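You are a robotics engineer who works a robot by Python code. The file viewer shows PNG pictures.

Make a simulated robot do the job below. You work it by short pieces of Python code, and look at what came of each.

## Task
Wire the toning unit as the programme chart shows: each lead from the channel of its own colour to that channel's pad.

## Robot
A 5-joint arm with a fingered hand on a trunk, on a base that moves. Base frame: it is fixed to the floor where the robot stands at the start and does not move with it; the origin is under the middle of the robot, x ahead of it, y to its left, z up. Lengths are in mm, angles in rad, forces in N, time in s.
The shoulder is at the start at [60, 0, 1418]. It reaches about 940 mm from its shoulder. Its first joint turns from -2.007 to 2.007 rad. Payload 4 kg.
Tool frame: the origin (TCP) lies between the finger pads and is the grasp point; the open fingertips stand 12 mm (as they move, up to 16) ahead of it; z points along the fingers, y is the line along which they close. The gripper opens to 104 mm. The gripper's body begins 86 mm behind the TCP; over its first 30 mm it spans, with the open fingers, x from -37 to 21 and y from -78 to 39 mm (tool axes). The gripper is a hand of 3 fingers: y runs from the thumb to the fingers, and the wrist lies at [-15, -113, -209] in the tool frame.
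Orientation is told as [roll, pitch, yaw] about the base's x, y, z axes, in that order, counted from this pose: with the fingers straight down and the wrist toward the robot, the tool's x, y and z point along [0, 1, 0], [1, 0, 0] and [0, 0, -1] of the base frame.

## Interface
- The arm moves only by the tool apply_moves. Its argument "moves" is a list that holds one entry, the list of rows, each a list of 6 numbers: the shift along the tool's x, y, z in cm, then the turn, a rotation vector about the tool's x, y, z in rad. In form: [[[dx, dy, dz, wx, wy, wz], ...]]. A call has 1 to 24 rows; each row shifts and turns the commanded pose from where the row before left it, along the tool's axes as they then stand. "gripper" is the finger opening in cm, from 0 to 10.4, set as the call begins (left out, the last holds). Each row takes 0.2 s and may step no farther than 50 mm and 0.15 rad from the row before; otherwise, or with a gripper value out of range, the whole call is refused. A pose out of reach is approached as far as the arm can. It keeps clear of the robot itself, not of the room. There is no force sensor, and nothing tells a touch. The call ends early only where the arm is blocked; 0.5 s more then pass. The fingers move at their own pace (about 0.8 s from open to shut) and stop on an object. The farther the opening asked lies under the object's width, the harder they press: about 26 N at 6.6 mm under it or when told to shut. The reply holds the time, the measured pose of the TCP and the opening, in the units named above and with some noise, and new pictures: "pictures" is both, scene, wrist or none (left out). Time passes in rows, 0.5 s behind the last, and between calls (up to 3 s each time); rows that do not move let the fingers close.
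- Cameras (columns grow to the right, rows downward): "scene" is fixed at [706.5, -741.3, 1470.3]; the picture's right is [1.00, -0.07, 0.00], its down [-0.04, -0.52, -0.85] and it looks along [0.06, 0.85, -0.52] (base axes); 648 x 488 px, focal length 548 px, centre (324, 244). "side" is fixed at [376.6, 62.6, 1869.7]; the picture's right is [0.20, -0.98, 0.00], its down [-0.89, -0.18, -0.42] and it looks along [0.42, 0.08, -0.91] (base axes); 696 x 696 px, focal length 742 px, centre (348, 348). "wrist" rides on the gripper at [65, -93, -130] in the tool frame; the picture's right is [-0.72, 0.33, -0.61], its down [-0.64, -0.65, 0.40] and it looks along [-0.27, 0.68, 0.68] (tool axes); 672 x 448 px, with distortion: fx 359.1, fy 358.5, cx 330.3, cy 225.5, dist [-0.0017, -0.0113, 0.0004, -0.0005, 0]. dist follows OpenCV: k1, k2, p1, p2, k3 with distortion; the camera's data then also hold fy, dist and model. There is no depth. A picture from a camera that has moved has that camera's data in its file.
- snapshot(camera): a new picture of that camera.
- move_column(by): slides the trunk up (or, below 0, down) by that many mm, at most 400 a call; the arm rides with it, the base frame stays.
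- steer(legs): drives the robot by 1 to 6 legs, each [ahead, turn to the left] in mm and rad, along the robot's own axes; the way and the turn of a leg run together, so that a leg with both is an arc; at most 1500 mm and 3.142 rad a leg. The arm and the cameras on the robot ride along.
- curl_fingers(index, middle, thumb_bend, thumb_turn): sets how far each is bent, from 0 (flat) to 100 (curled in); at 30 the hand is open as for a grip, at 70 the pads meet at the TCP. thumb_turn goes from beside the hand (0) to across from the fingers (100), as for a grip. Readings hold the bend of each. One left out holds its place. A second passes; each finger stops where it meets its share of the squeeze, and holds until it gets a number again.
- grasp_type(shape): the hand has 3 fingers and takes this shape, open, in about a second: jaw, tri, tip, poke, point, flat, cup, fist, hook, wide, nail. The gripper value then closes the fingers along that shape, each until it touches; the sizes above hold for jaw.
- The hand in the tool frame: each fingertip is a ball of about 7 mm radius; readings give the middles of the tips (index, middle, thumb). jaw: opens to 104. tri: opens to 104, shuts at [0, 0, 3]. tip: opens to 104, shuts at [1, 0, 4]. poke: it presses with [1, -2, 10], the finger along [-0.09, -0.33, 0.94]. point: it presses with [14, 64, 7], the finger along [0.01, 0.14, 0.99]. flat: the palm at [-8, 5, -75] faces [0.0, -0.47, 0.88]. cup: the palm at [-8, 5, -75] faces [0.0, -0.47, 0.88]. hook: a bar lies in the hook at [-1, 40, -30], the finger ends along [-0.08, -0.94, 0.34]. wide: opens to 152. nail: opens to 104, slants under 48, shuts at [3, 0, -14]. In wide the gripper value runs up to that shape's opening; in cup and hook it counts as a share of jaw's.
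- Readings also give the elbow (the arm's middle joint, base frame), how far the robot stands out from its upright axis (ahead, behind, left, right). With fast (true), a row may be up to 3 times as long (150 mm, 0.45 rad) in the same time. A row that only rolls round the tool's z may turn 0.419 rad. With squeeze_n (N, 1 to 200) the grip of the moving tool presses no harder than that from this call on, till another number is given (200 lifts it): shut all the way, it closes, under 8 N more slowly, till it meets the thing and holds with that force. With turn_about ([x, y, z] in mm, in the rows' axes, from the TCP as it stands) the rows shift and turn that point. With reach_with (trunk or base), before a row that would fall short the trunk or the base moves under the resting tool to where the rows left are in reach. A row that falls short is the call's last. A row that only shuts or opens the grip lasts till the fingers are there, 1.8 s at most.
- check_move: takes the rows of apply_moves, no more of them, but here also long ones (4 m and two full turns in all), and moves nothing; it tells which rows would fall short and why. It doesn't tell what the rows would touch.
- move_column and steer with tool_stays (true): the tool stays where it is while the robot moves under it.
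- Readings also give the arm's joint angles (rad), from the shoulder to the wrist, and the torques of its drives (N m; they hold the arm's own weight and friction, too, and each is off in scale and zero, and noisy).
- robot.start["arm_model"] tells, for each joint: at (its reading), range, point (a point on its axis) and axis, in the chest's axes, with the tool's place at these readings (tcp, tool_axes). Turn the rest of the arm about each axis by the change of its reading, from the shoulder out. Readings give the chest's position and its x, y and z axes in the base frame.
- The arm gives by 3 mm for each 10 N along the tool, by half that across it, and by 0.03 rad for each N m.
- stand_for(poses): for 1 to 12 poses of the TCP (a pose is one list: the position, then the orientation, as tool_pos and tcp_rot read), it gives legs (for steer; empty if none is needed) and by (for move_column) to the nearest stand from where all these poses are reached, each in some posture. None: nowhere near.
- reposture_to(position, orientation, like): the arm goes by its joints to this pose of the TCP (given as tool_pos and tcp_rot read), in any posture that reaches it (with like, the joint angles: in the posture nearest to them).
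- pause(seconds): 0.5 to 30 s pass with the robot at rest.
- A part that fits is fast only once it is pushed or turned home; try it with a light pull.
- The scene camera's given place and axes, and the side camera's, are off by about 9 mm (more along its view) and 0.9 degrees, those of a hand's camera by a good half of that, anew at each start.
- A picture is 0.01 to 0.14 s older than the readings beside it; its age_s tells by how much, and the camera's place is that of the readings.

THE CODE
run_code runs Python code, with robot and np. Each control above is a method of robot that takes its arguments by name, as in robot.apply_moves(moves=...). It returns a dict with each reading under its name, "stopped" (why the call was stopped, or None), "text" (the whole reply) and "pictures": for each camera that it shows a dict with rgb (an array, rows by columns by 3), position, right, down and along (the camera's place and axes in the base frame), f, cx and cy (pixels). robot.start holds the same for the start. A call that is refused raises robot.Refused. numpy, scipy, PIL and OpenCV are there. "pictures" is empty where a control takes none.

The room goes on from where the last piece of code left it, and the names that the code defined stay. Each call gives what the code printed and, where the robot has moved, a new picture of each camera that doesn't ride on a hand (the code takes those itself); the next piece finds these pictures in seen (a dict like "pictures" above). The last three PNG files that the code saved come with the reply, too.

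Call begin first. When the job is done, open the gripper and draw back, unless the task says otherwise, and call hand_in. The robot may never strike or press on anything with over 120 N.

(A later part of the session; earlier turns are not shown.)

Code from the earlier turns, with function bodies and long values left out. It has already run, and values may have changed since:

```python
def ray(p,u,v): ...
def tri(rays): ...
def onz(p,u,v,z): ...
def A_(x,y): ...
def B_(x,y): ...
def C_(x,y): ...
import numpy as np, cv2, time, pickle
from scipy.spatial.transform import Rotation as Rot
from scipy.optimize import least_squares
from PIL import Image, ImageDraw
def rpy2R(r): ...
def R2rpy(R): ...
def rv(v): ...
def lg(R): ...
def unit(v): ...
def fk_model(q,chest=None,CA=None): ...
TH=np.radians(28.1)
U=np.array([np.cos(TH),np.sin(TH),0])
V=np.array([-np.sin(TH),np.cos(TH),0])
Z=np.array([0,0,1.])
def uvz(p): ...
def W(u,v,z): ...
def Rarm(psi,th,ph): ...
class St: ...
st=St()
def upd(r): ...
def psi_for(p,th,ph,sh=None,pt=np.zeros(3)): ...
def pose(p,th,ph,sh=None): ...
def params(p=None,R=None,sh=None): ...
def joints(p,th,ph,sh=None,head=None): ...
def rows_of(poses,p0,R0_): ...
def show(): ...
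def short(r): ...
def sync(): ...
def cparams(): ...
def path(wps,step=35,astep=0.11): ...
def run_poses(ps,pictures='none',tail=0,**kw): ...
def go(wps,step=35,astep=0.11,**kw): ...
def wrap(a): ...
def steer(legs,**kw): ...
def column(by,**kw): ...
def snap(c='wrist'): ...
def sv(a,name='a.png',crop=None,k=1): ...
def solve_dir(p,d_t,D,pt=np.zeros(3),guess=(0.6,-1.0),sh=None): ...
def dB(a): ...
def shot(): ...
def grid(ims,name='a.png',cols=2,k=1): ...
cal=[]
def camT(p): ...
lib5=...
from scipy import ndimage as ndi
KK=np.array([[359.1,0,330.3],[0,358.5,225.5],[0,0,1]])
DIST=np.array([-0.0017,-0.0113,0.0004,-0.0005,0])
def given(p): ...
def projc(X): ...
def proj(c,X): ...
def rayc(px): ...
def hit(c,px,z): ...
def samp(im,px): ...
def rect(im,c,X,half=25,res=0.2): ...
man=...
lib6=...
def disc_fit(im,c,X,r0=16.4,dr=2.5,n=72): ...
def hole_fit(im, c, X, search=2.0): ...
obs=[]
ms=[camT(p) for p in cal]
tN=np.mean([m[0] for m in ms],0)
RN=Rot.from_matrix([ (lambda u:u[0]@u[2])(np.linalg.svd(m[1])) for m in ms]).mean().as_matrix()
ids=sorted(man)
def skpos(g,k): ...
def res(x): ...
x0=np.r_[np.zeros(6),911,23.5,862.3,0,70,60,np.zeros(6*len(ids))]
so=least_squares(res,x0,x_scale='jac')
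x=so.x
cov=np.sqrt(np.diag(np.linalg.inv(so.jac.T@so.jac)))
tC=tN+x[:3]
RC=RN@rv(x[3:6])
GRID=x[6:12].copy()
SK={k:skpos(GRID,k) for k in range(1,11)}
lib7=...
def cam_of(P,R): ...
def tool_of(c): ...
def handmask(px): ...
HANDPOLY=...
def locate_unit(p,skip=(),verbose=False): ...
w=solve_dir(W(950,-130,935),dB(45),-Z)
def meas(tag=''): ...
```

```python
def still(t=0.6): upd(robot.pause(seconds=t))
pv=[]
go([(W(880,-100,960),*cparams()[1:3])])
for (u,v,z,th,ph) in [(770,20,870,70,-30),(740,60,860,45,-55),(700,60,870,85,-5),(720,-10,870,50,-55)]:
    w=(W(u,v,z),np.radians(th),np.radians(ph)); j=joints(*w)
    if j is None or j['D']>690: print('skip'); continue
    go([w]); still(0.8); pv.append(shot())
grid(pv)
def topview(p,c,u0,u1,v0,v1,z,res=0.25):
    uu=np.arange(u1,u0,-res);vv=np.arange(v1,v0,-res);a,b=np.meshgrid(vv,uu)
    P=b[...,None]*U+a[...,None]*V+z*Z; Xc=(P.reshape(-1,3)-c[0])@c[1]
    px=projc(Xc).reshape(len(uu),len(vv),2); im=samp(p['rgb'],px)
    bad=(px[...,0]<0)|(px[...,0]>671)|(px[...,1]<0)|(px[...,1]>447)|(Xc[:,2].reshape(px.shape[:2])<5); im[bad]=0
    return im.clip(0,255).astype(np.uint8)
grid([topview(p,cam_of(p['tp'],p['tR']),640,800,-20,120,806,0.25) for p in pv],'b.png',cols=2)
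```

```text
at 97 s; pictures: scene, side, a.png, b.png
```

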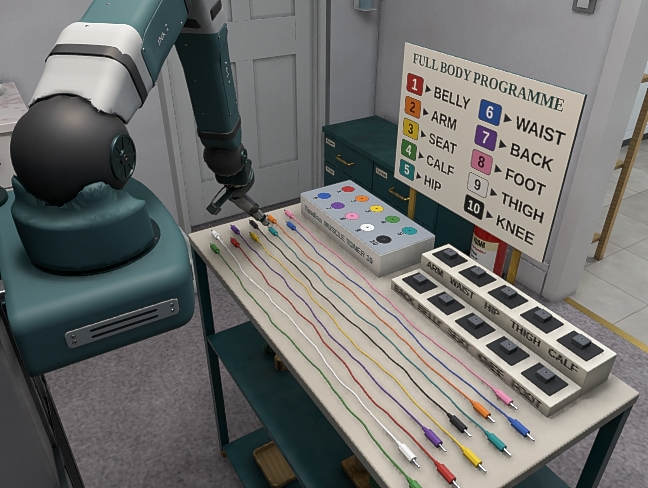

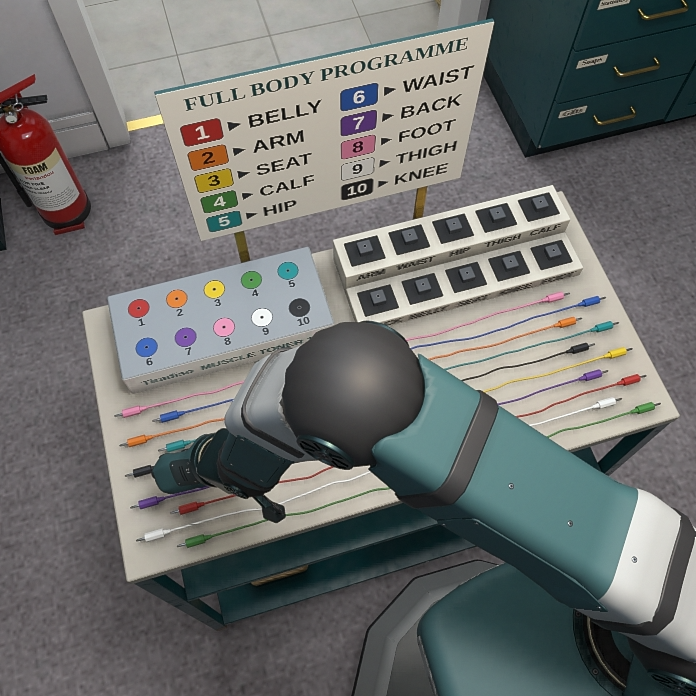

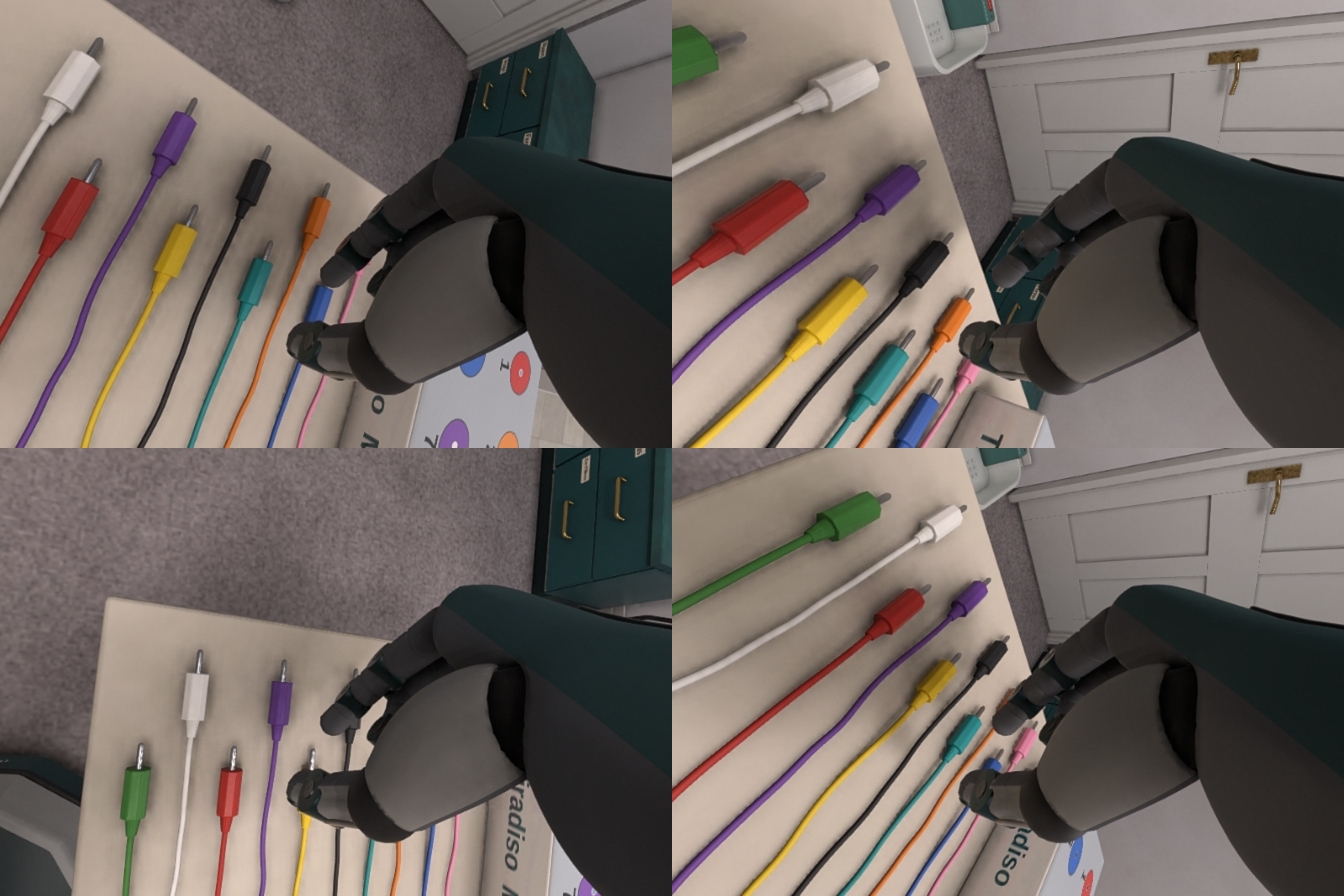

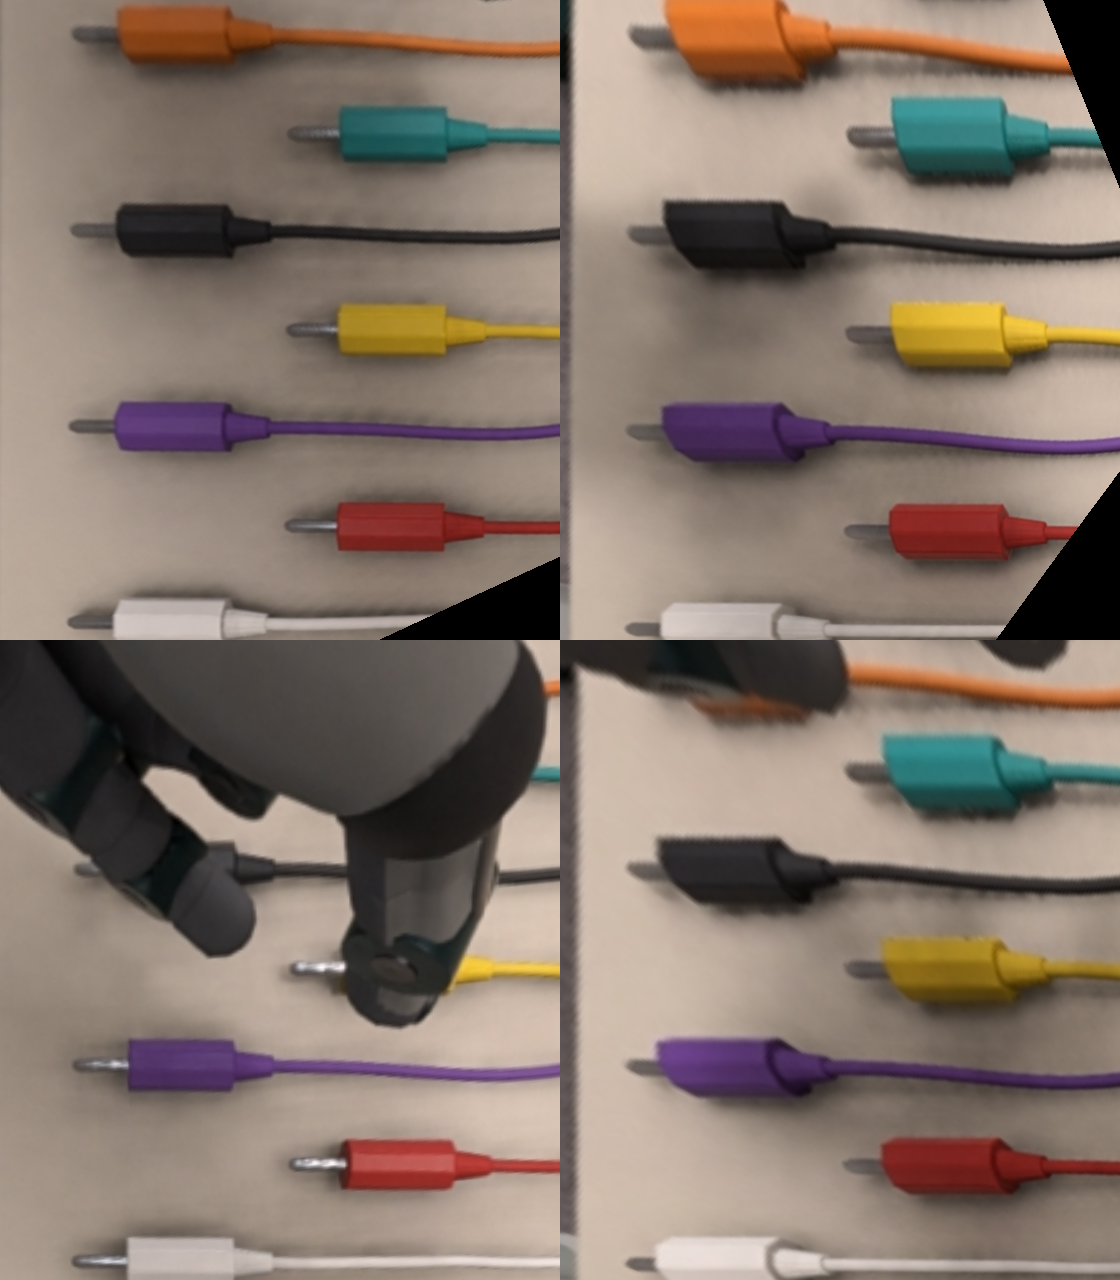

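```python
lib8 = r'''
from scipy.spatial import ConvexHull
DIM=np.array([13.5,26.5,6.0,1.8,10.0,3.6,2.3])  # pin len, body len, half flat, pin r, relief len, r1, r2
def plug_verts(D):
    Lp,Lb,hf,rp,Lr,r1,r2=D
    def ring(s,r,n,o=0): a=o+np.arange(n)*2*np.pi/n; return np.c_[-s*np.ones(n),r*np.cos(a),r*np.sin(a)]
    pin=np.vstack([ring(rp*(1-np.cos(t)),rp*np.sin(t),16) for t in (0.25,0.7,1.1,np.pi/2)]+[ring(Lp,rp,16)])
    R=hf/np.cos(np.pi/8); body=np.vstack([ring(Lp,R,8,np.pi/8),ring(Lp+Lb,R,8,np.pi/8)])
    rel=np.vstack([ring(Lp+Lb,r1,16),ring(Lp+Lb+Lr,r2,16)])
    return [pin,body,rel]
# plug frame: origin pin tip, x = pointing direction; F columns are its axes
def plug_samples(c,tip,F,D,sp=2.0):
    Vs=plug_verts(D); hs=[]
    for v in Vs:
        px=proj(c,tip+v@F.T); h=ConvexHull(px).vertices; hs.append((px,h))
    out=[]
    for k,(px,h) in enumerate(hs):
        acc=0
        for a,b in zip(h,np.roll(h,-1)):
            e=px[b]-px[a];L=np.linalg.norm(e); n=np.array([e[1],-e[0]])/(L+1e-9)
            m=max(1,int(round(L/sp)))
            if L<0.7: continue
            for t in (np.arange(m)+.5)/m:
                q=px[a]+t*e
                if any(j!=k and cv2.pointPolygonTest(hs[j][0][hs[j][1]].astype(np.float32),(float(q[0]),float(q[1])),True)>-1.5 for j in range(3)): continue
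                if k==2 and a>=16 and b>=16: continue
                out.append((k,a,b,t,q[0],q[1],n[0],n[1]))
    return np.array(out),hs
def find_edges(im,S,rng=4,mask=None,col=None):
    ts=np.arange(-rng-1,rng+1.01,0.25); q=S[:,4:6]; n=S[:,6:8]
    P=q[:,None,:]+n[:,None,:]*ts[None,:,None]; I=samp(im,P)
    g=np.linalg.norm(I[:,8:]-I[:,:-8],axis=-1); tt=ts[4:-4]
    gw=g*np.exp(-0.5*(tt/rng)**2)
    j=gw.argmax(1); off=np.zeros(len(S)); 
    for i in range(len(S)):
        w=np.maximum(g[i]-0.7*g[i,j[i]],0)*(np.abs(tt-tt[j[i]])<=1.25); off[i]=(w*tt).sum()/(w.sum()+1e-9)
    s=g[np.arange(len(S)),j]; ok=(s>14)&(q[:,0]>3)&(q[:,0]<668)&(q[:,1]>3)&(q[:,1]<444)
    if mask is not None: ok&=np.array([cv2.pointPolygonTest(mask,(float(a),float(b)),True)<-1 for a,b in q])
    return q+n*off[:,None],ok,s
def sample_pts(S,D):
    Vs=plug_verts(D); off=np.cumsum([0]+[len(v) for v in Vs]); A=np.vstack(Vs); k=S[:,0].astype(int)
    a=A[off[k]+S[:,1].astype(int)];b=A[off[k]+S[:,2].astype(int)]
    return a+(b-a)*S[:,3:4]
def Fflat(yaw): return rv([0,0,TH+yaw])
def draw_plug(im,c,tip,F,k=5,pad=25,extra=None,pts=None,box=None):
    S,hs=plug_samples(c,tip,F,DIM); al=np.vstack([h[0] for h in hs])
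    if box is None: box=(int(al[:,0].min()-pad),int(al[:,1].min()-pad),int(al[:,0].max()+pad),int(al[:,1].max()+pad))
    I=Image.fromarray(im).crop(box); I=I.resize((I.width*k,I.height*k),Image.BICUBIC); d=ImageDraw.Draw(I)
    T=lambda q:((q[0]-box[0]+.5)*k,(q[1]-box[1]+.5)*k)
    for px,h in hs: d.line([T(px[i]) for i in list(h)+[h[0]]],fill=(0,255,255),width=1)
    if pts is not None:
        for q in pts: a,b=T(q); d.ellipse((a-1.5,b-1.5,a+1.5,b+1.5),fill=(255,0,255))
    if extra is not None:
        for q in extra: a,b=T(q); d.line((a-7,b,a+7,b),fill=(0,255,0)); d.line((a,b-7,a,b+7),fill=(0,255,0))
    return np.array(I)
'''
exec(lib8); open('lib8.py','w').write(lib8)
names=['green','white','red','purple','yellow','black','teal','orange','blue','pink']
PL={n:np.array([620+24.5*i,48 if i%2==0 else 102,np.pi/2]) for i,n in enumerate(names)}
views=pv+[cal[6],cal[7],cal[8]]
use=['green','red','purple','yellow','black','teal','orange']
X=np.r_[DIM,806.5,np.concatenate([PL[n] for n in use]),np.zeros(6*len(views))]; no=8+3*len(use)
def unpack(X):
    cs=[]
    for i,p in enumerate(views):
        d=X[no+6*i:no+6*i+6]; cs.append(cam_of(p['tp']+d[:3],rv(d[3:])@p['tR']))
    return X[:7],[(W(X[8+3*j],X[9+3*j],X[7]),Fflat(X[10+3*j])) for j in range(len(use))],cs
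for it,rng in enumerate([6,4,3,2,2]):
    D,pl,cs=unpack(X); E=[]
    for i,p in enumerate(views):
        for j in range(len(use)):
            q=proj(cs[i],pl[j][0])[0]
            if not(0<q[0]<672 and 0<q[1]<448): continue
            S,_=plug_samples(cs[i],*pl[j],D); e,ok,s_=find_edges(p['rgb'],S,rng,HANDPOLY)
            if ok.sum()>20: E.append((i,j,S[ok],e[ok]))
    def f(X):
        D,pl,cs=unpack(X)
        o=[((proj(cs[i],pl[j][0]+sample_pts(S,D)@pl[j][1].T)-e)*S[:,6:8]).sum(1)/0.5 for i,j,S,e in E]
        return np.r_[np.concatenate(o),(X[no:].reshape(-1,6)/[.5,.5,.5,.001,.001,.001]).ravel()]
    so=least_squares(f,X,x_scale='jac',loss='soft_l1',max_nfev=8); X=so.x
    print(X[:8],np.median(np.abs(so.fun))*.5)
DIM=X[:7].copy(); ZP=X[7]
print(X[8:no].reshape(-1,3)*[1,1,57.3]); print(X[no:].reshape(-1,6)*[1,1,1,1000,1000,1000])
D,pl,cs=unpack(X)
Image.fromarray(draw_plug(views[1]['rgb'],cs[1],*pl[1],k=6)).save('a.png')
Image.fromarray(draw_plug(views[0]['rgb'],cs[0],*pl[3],k=6)).save('b.png')
```

```text
[ 13.68  25.91   5.82   0.87  10.27   3.88   2.3  806.29] 0.512999463176861
[ 14.14  26.     5.9    0.76 -34.95   3.85   9.38 806.02] 0.35950628939742246
[ 14.14  26.     5.9    0.8  -38.41   2.26   8.83 806.01] 0.33286114428644203
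[ 14.11  25.97   5.92   0.8  -41.4    0.41   8.31 806.01] 0.23531918938781254
[ 14.2   25.98   5.91   0.8   21.13  -0.1   -3.69 805.62] 0.19825276094107835
[[619.4   49.13  89.65]
 [668.75  48.86  89.32]
 [693.45 102.82  89.71]
 [718.08  48.68  89.22]
 [742.57 102.44  89.55]
 [766.9   48.33  89.54]
 [791.58 102.34  89.37]]
[[-0.09  0.02  0.34 -6.65 -4.36  0.32]
 [ 1.58  0.31 -0.24 -2.3   8.   -0.49]
 [-0.68  0.31 -0.   -0.02  0.13  0.66]
 [-0.26 -0.45 -0.03  1.07 -2.21 -4.87]
 [-0.07 -0.18 -0.42  0.08 -0.03  1.74]
 [-0.86 -1.59 -1.13  0.85 -2.23  0.36]
 [ 0.76  0.04 -0.32  0.21 -0.27 -0.74]]
at 97 s; pictures: a.png, b.png
```

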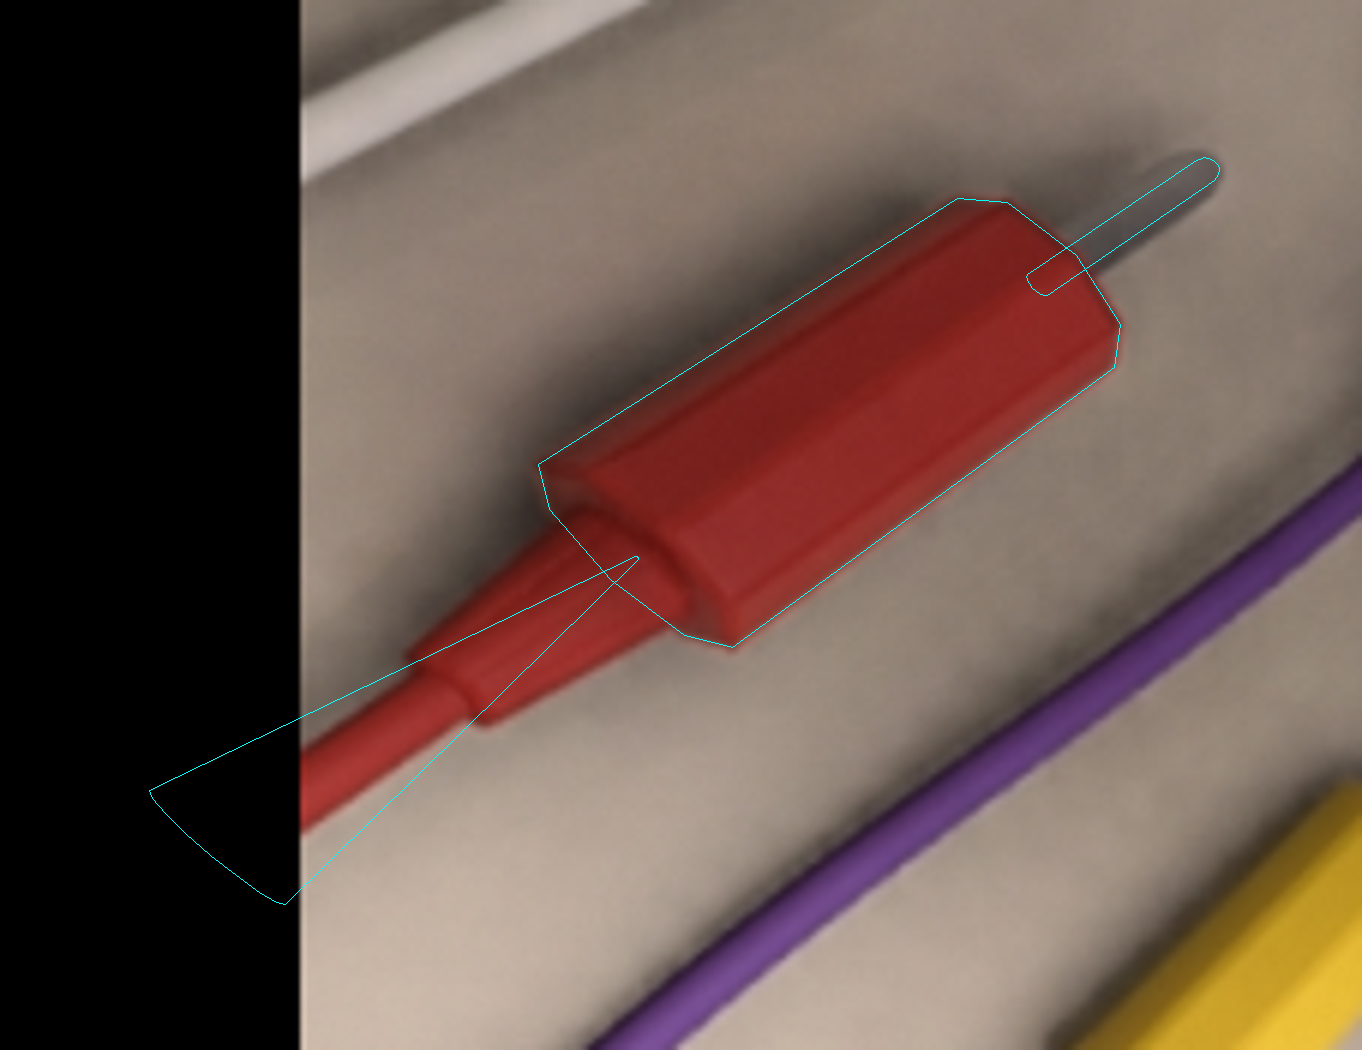

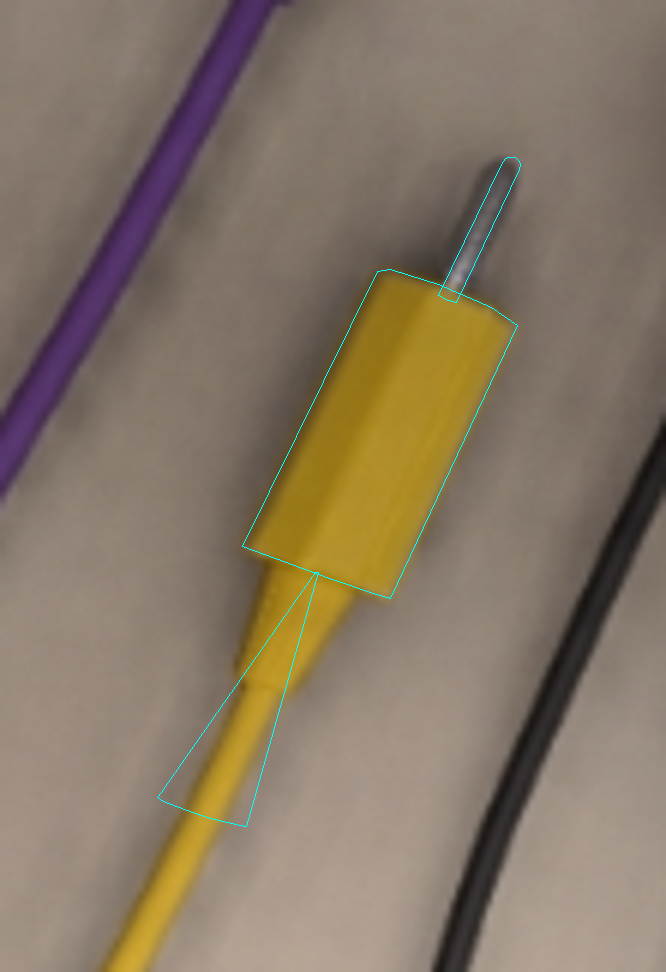

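```python
DIM=np.array([14,26,5.95,1.8,10,3.9,2.4]); ZP=806.1
lib9 = r'''
def fit_plug(im,c,tip0,F0,sig,mask=None,rngs=(7,5,3,2,2),parts=(0,1,2),start=None):
    sig=np.array(sig,float); x=np.zeros(6) if start is None else start.copy(); ctr=np.array([-27.,0,0])
    def ps(x):
        F=F0@rv(x[3:]); return tip0+F0@(x[:3]+ctr)-F@ctr,F
    for rng in rngs:
        S,_=plug_samples(c,*ps(x),DIM,sp=1.5); e,ok,s_=find_edges(im,S,rng,mask); ok&=np.isin(S[:,0],parts)
        S=S[ok];e=e[ok];P=sample_pts(S,DIM); w=np.where(S[:,0]==1,1,0.7)
        def f(x):
            t,F=ps(x); return np.r_[((proj(c,t+P@F.T)-e)*S[:,6:8]).sum(1)/0.5*w,x/sig]
        s=least_squares(f,x,x_scale=[1,1,1,.03,.03,.03],loss=lambda z:np.array([np.where(np.arange(len(z))<len(z)-6,2*(np.sqrt(1+z)-1),z),np.where(np.arange(len(z))<len(z)-6,(1+z)**-.5,1),np.where(np.arange(len(z))<len(z)-6,-.5*(1+z)**-1.5,0)])); x=s.x
    t,F=ps(x); return dict(tip=t,F=F,x=x,n=len(S),med=np.median(np.abs(s.fun[:-6]))*.5,pts=e)
PINCH=np.array([0.3,0,3.5])
def solve_pick(P,d,guess=(0.6,-1.0),sh=None):
    def f(x):
        R=Rarm(psi_for(P,x[0],x[1],sh,PINCH),*x); return [R[2,1],R[:,1]@d]
    x=least_squares(f,guess).x; R=Rarm(psi_for(P,x[0],x[1],sh,PINCH),*x); dt=R.T@d
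    return (P-R@PINCH,x[0],x[1]),np.degrees(np.arctan2(dt[2],dt[0]))
def cam(p): return cam_of(p['tp'],p['tR'])
def pics(ims,name='a.png'):
    h=max(i.shape[0] for i in ims); Image.fromarray(np.hstack([np.pad(i,((0,h-i.shape[0]),(0,4),(0,0))) for i in ims])).save(name)
'''
exec(lib9); open('lib9.py','w').write(lib9)
for j,n in enumerate(use): PL[n]=X[8+3*j:11+3*j].copy()
tip=W(*PL['teal'][:2],ZP); F=Fflat(PL['teal'][2]); P=tip-30*F[:,0]
w,a=solve_pick(P+[0,0,1.3],F[:,0]); print(a,np.degrees(w[1:]),joints(*w))
go([(w[0]+[0,0,50],w[1],w[2]),(w[0]+[0,0,22],w[1],w[2])],gripper=2.0); still(); show()
p=shot(); c=cam(p); o=fit_plug(p['rgb'],c,tip,F,[5,5,1,.02,.01,.05],HANDPOLY); print(o['x'],o['n'],o['med'])
pics([p['rgb'],draw_plug(p['rgb'],c,o['tip'],o['F'],k=4,pts=o['pts'])])
print(st.r['fingertips'])
```

```text
41.45752944217995 [36.77 55.74] {'q1': np.float64(-0.7387930491570773), 'up': np.float64(-0.1619889476563845), 'el': np.float64(1.4966787952175205), 'wr': np.float64(-0.6929883125109442), 'ph': np.float64(0.9728025471949933), 'D': np.float64(511.3169598027029), 'rho': np.float64(420.17716331996127)}
uvz [769.92  14.8  829.2 ] az/th/ph deg [40.6  36.86 55.55] off -0.0013 w 20.1 q [-0.73  1.24  1.75 -0.78  0.97] sh [ 334.12 -407.87 1247.99] head -1.5 err [ 3.37  1.18 -2.12] [-0.08 -0.04 -0.14]
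[-1.4  -2.2  -0.49  0.    0.    0.04] 35 0.26902915686730333
[[0.6, 17.2, 3.9], [-9.3, -3.7, -46.6], [-0.1, -17.7, 3.5]]
at 102 s; pictures: scene, side, a.png
```

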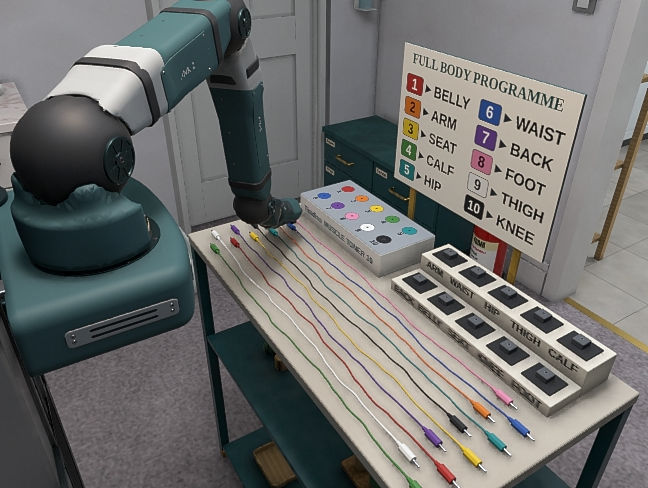

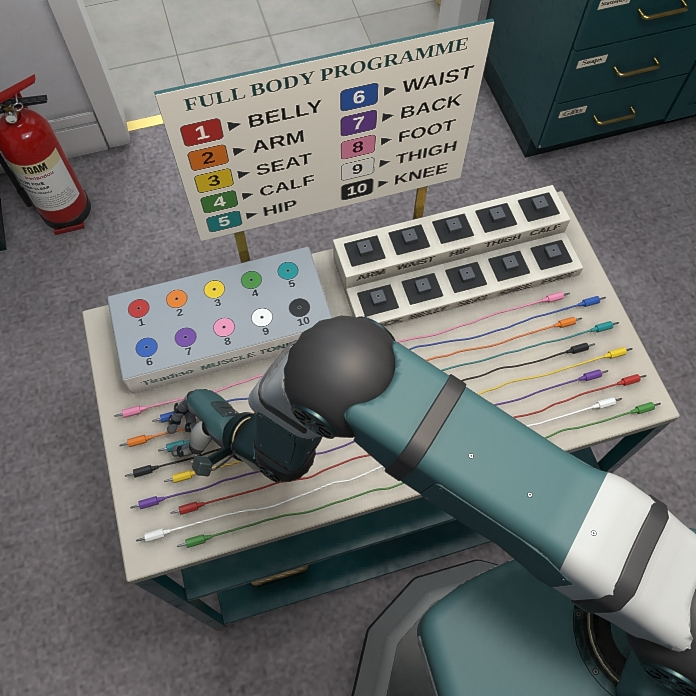

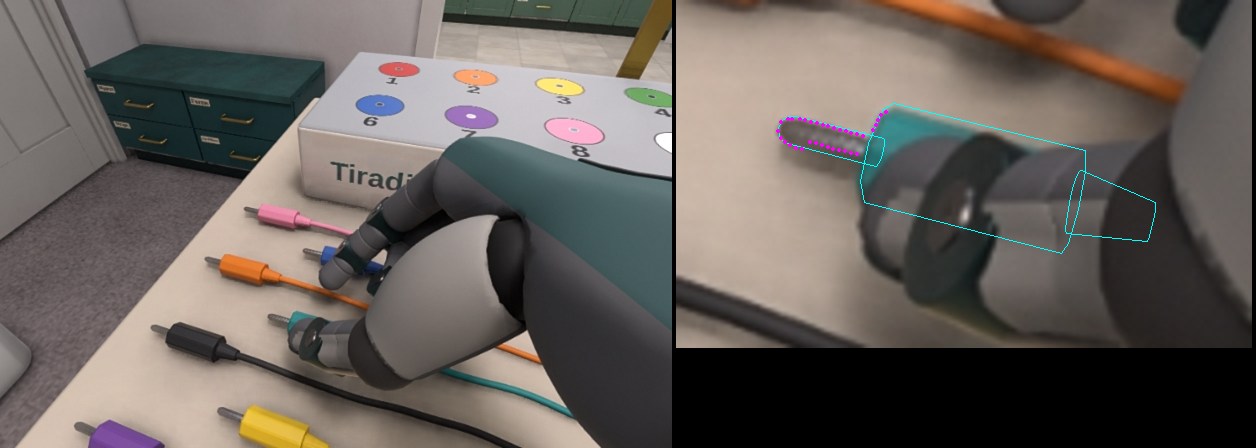

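```python
lib10 = r'''
def locate_plugs(p,nms,mask=HANDPOLY):
    P0,R0_=p['tp'],p['tR']; d=np.zeros(6)
    cf=lambda d: cam_of(P0+d[:3],rv(d[3:])@R0_)
    for rng in (6,4,2,2):
        E=[]; c=cf(d)
        for n in nms:
            t,F=W(*PL[n][:2],ZP),Fflat(PL[n][2])
            if ((t-c[0])@c[1])[2]<50: continue
            q=proj(c,t-27*F[:,0])[0]
            if not(0<q[0]<672 and 0<q[1]<448): continue
            S,_=plug_samples(c,t,F,DIM); e,ok,_=find_edges(p['rgb'],S,rng,mask); ok&=S[:,0]>0
            if ok.sum()>15: E.append((t+sample_pts(S[ok],DIM)@F.T,e[ok],S[ok,6:8]))
        X=np.vstack([e[0] for e in E]);e=np.vstack([e[1] for e in E]);n=np.vstack([e[2] for e in E])
        f=lambda d: np.r_[((proj(cf(d),X)-e)*n).sum(1)/1.0,d[:3]/1.0,d[3:]/0.002]
        s=least_squares(f,d,x_scale=[1,1,1,.002,.002,.002],loss='soft_l1'); d=s.x
    return cf(d),len(E),np.median(np.abs(s.fun[:-6]))
'''
exec(lib10); open('lib10.py','w').write(lib10)
c,n,e=locate_plugs(p,['black','yellow','orange','purple']); Pt,Rt=tool_of(c); print(n,e,'true-read',uvz(Pt-p['tp']),'true-cmd',uvz(Pt-st.cp))
b=Pt-st.cp
go([(w[0]-b+[0,0,7],w[1],w[2])],step=8); still(); p=shot()
c,n,e=locate_plugs(p,['black','yellow','orange','purple']); Pt,Rt=tool_of(c); print(n,e,'true-read',uvz(Pt-p['tp']),'true-want',uvz(Pt-w[0]))
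ft=np.array(st.r['fingertips'])
pics([draw_plug(p['rgb'],c,tip,F,k=5,box=(240,230,430,400),extra=projc((ft-tC)@RC))])
```

```text
4 0.17558359881638083 true-read [-0.61  1.74 -0.16] true-cmd [ 2.68  0.75 -2.78]
4 0.28478922306893883 true-read [-0.98  0.61 -0.  ] true-want [-0.18  0.27  7.77]
at 103 s; pictures: scene, side, a.png
```

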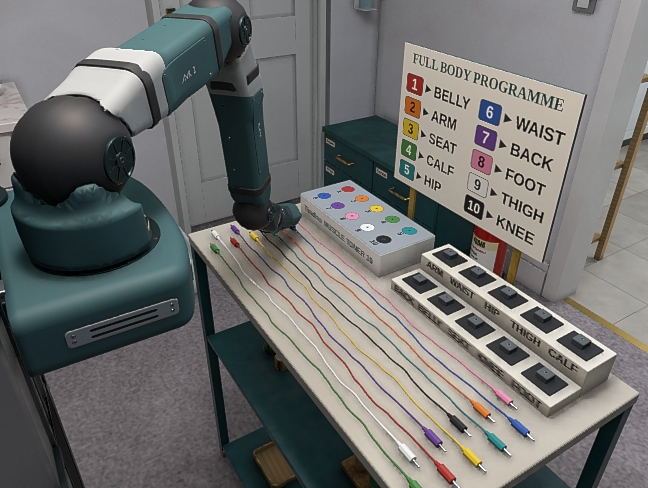

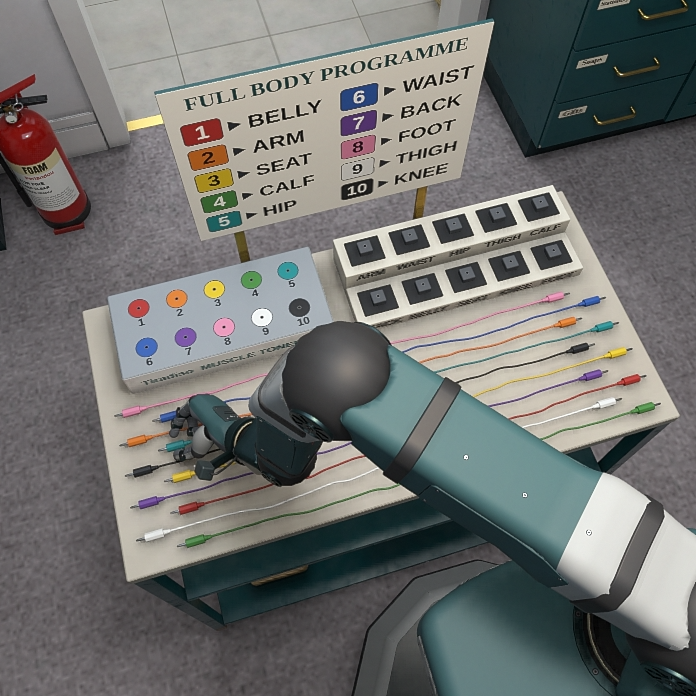

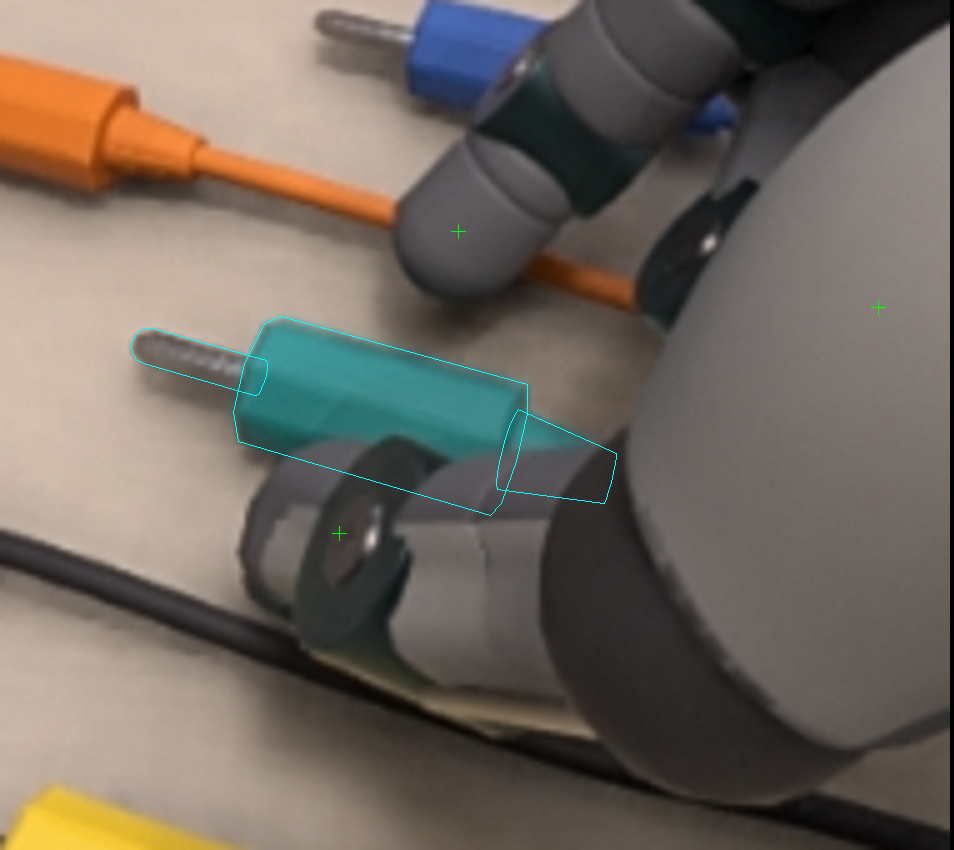

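```python
nb=['black','yellow','orange','purple']
def dmove(d,**kw):
    _,th,ph,_=cparams(); return go([(st.cp+d,th,ph)],**kw)
ims=[]
for dz in (4,1.5,1,1,1):
    dmove([0,0,-dz],tail=2); p=shot(); c,n,e=locate_plugs(p,nb); Pt,Rt=tool_of(c)
    print('true-want',uvz(Pt-w[0]),'true-cmd',uvz(Pt-st.cp),st.r['fingertips'],st.r['joint torques'])
    ims.append(draw_plug(p['rgb'],c,tip,F,k=3,box=(255,245,385,385)))
grid(ims[1:],cols=4)
```

```text
true-want [-0.38  0.38  3.03] true-cmd [ 2.3   1.13 -2.75] [[0.6, 17.2, 3.9], [-9.3, -3.7, -46.6], [-0.1, -17.7, 3.5]] [-0.76, -18.85, -0.46, -3.09, 0.03, -0.89, -0.07]
true-want [-0.18  0.59  2.11] true-cmd [ 2.5   1.35 -2.17] [[0.6, 17.2, 3.9], [-9.3, -3.7, -46.6], [-0.1, -17.7, 3.5]] [-0.98, -17.97, -0.09, -3.15, 0.05, -0.73, -0.05]
true-want [-0.22  0.57  2.14] true-cmd [ 2.47  1.32 -1.15] [[0.6, 17.2, 3.9], [-9.3, -3.7, -46.6], [-0.1, -17.7, 3.5]] [-0.81, -18.16, -0.16, -3.15, -0.03, -0.81, -0.07]
true-want [-0.32  0.7   2.08] true-cmd [ 2.36  1.46 -0.21] [[0.6, 17.2, 3.9], [-9.3, -3.7, -46.6], [-0.1, -17.7, 3.5]] [-0.98, -17.2, 0.42, -2.64, 0.02, -0.39, -0.18]
true-want [-0.42  0.75  1.95] true-cmd [2.26 1.5  0.67] [[0.6, 17.2, 3.9], [-9.3, -3.7, -46.6], [-0.1, -17.7, 3.5]] [-1.24, -15.79, -0.1, -2.58, 0.05, -0.04, -0.19]
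at 107 s; pictures: scene, side, a.png
```

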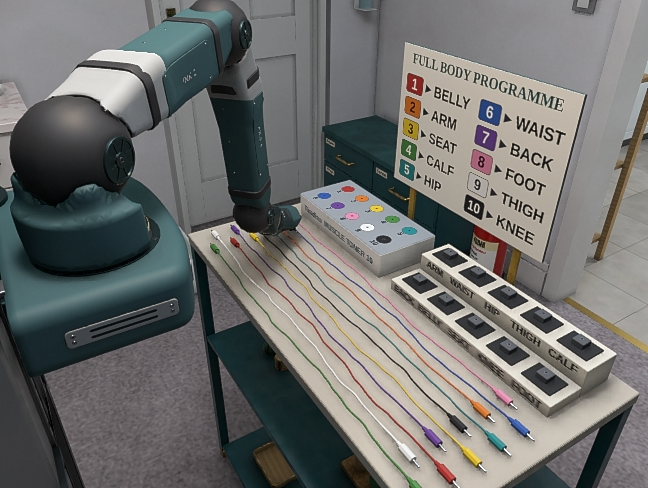

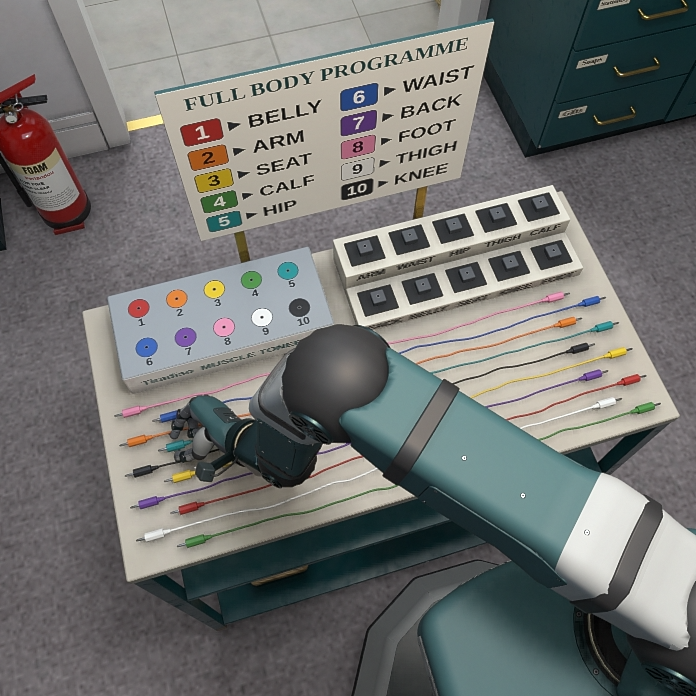

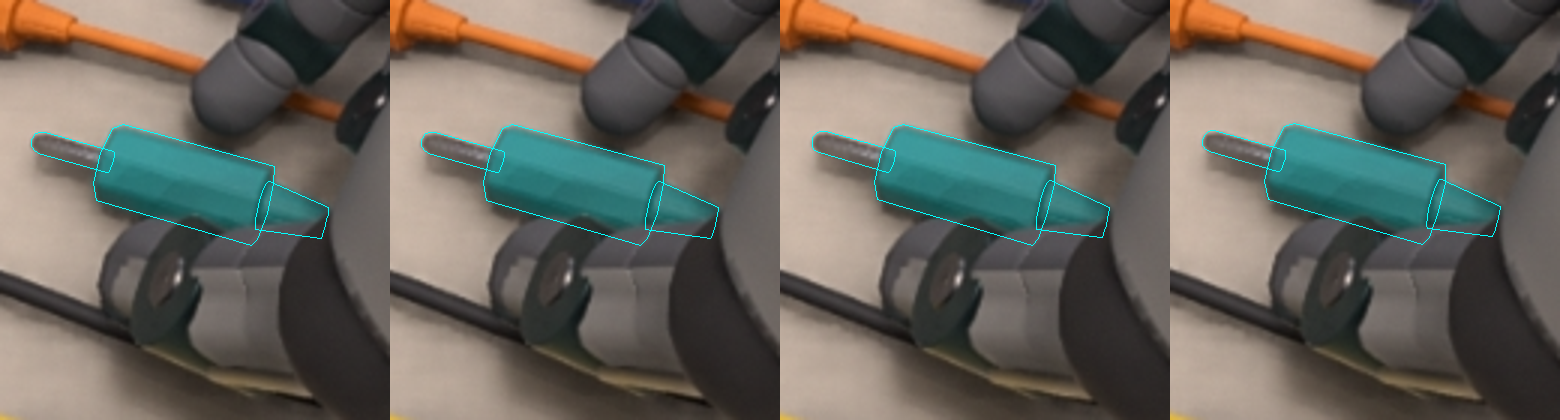

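```python
dmove([0,0,2.0],tail=1)
def grip(g,n=4,**kw): return upd(robot.apply_moves(moves=[[[0.]*6]*n],gripper=g,**kw))
ims=[]
for g,sq in ((0,8),(0,30)):
    grip(g,5,squeeze_n=sq); p=shot(); c,n,e=locate_plugs(p,nb); Pt,Rt=tool_of(c)
    print('true-want',uvz(Pt-w[0]),st.r['width'],st.r['fingertips'],st.r['joint torques'])
    ims.append(draw_plug(p['rgb'],c,tip,F,k=4,box=(255,245,385,385)))
tipT,FT=Rt.T@(tip-Pt),Rt.T@F; print(tipT,FT)
dmove([0,0,12],step=4,tail=2); p=shot(); print(st.r['width'],st.r['fingertips'])
cT=(tC,RC)
ims.append(draw_plug(p['rgb'],cT,tipT,FT,k=4,box=(255,245,385,385)))
pics(ims); print(st.r['text'])
```

```text
true-want [-0.7   0.49  1.87] 5.6 [[1.2, 9.4, 3.9], [-9.4, -2.5, -56.6], [1.0, -11.9, 2.9]] [0.06, -17.41, -0.13, -2.54, 0.01, -0.49, -0.14]
true-want [-0.65  0.56  2.73] 3.3 [[1.7, 6.8, 4.5], [-9.0, -2.6, -58.7], [1.2, -11.3, 2.8]] [-0.19, -16.34, -0.24, -2.35, 0.0, -0.15, -0.19]
[19.79  0.66 25.95] [[ 0.75 -0.    0.66]
 [-0.   -1.   -0.  ]
 [ 0.66  0.   -0.75]]
0.3 [[2.7, 3.8, 3.3], [-7.7, -3.8, -49.4], [-0.2, -5.1, 3.7]]
time_s: 112.2
tool_pos: [669.4, 375.2, 823.3]
tcp_rot: [0.722, -0.002, 0.48]
width: 0.3
shape: tip
bend: [70.0, 94.0, 70.0, 100.0]
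fingertips: [[2.7, 3.8, 3.3], [-7.7, -3.8, -49.4], [-0.2, -5.1, 3.7]]
joint angles: [-0.737, 1.258, 0.0, 1.747, 0.0, -0.794, 0.97]
joint torques: [-0.82, -18.26, 0.06, -2.9, -0.01, -0.86, -0.03]
elbow: [604.9, 110.7, 1317.5]
joints allow a turn about the tool's z of: [0.0, 0.0]
trunk travel left (down, up): [-761.0, 229.0]
robot x, y, heading: [434.3, -230.4, 0.464]
stands out: [525.0, 286.0, 449.0, 326.0]
chest position: [433.2, -229.4, 1248.0]
chest axes: [[0.8941, 0.448, 0.0], [-0.448, 0.8941, -0.0002], [-0.0001, 0.0002, 1.0]]
at 112 s; pictures: scene, side, a.png
```

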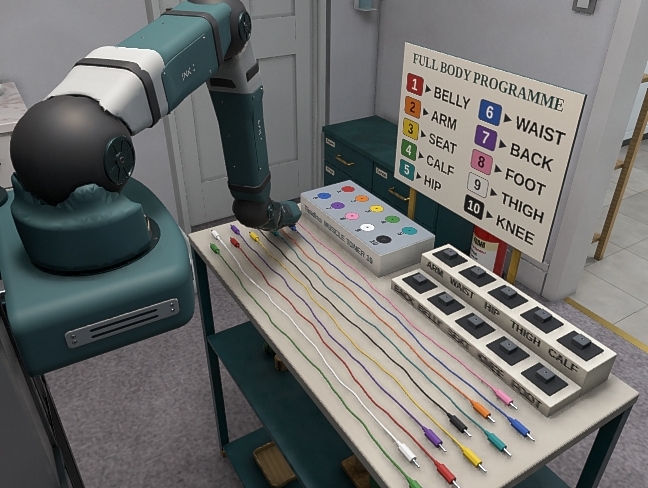

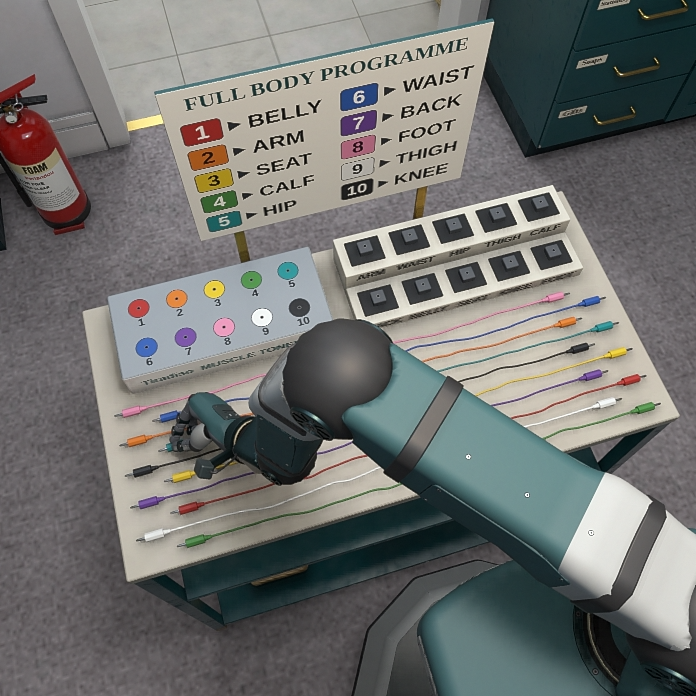

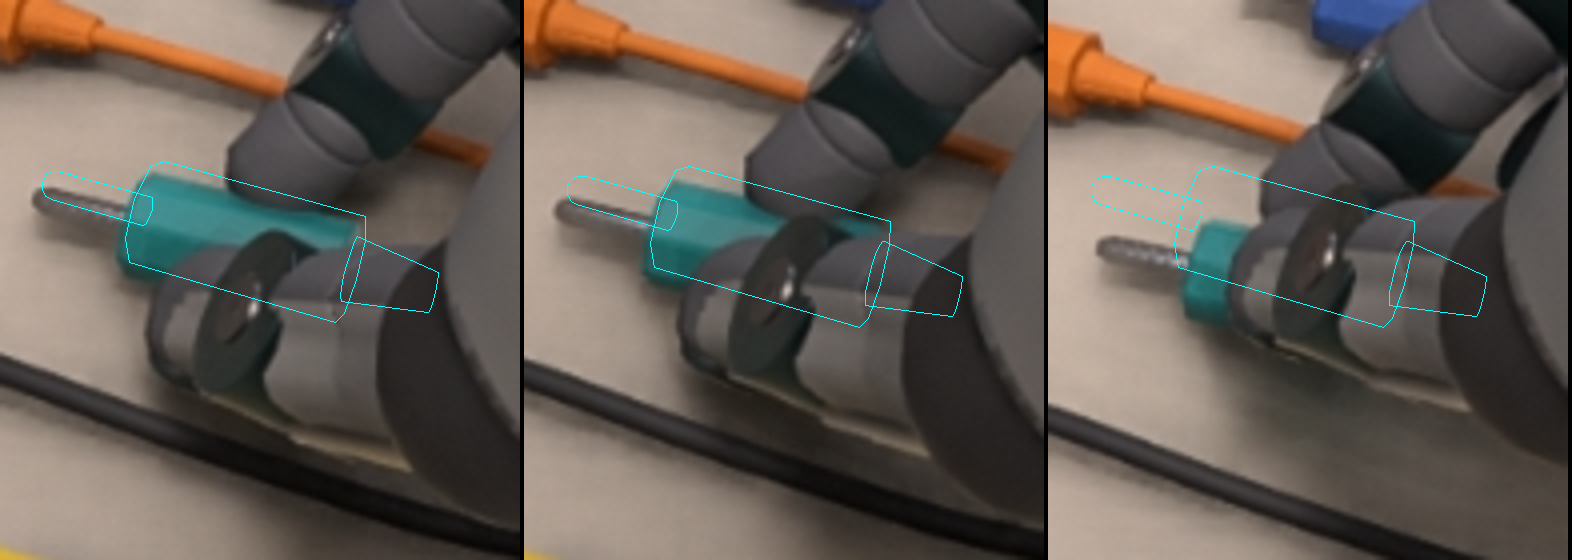

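```python
grip(1.7,5); dmove([0,0,-6],step=4,tail=2); p=shot(); c,n,e=locate_plugs(p,nb); Pt,Rt=tool_of(c)
print('true-want',uvz(Pt-w[0]),st.r['width'],st.r['fingertips'])
THUMB=np.array([[672,175],[520,215],[470,218],[420,245],[380,290],[364,322],[335,319],[300,320],[286,335],[292,360],[340,382],[385,398],[530,335],[600,448],[672,448]],np.int32)
o=fit_plug(p['rgb'],c,tip,F,[5,5,.3,.3,.01,.1],THUMB); print(o['x'],o['n'],o['med'])
ft=np.array(st.r['fingertips'])
pics([draw_plug(p['rgb'],c,o['tip'],o['F'],k=6,box=(250,210,430,390),extra=projc((ft-tC)@RC),pts=o['pts'])])
d=RC@rayc([378,282])[0]; print('mid knuckle',tC+d*(-9-tC[0])/d[0])
for nm,px in dict(idxDIP=(352,255),thIP=(318,338)).items():
    d=RC@rayc(px)[0]; print(nm,[tC+d*(xx-tC[0])/d[0] for xx in (0,4,9)])
```

```text
true-want [ 0.33 -0.82  6.34] 16.3 [[0.3, 15.2, 3.5], [-8.5, -4.3, -46.2], [-0.5, -15.2, 3.1]]
[-0.25 -0.93 -0.07  0.05  0.    0.08] 101 0.15669803852236205
mid knuckle [ -9.    10.12 -22.5 ]
idxDIP [array([ 0.  , 26.97, -7.2 ]), array([  4.  ,  19.82, -14.55]), array([  9.  ,  10.88, -23.74])]
thIP [array([  0.  , -20.94,  -6.4 ]), array([  4.  , -25.18, -13.8 ]), array([  9.  , -30.47, -23.05])]
at 115 s; pictures: scene, side, a.png
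```

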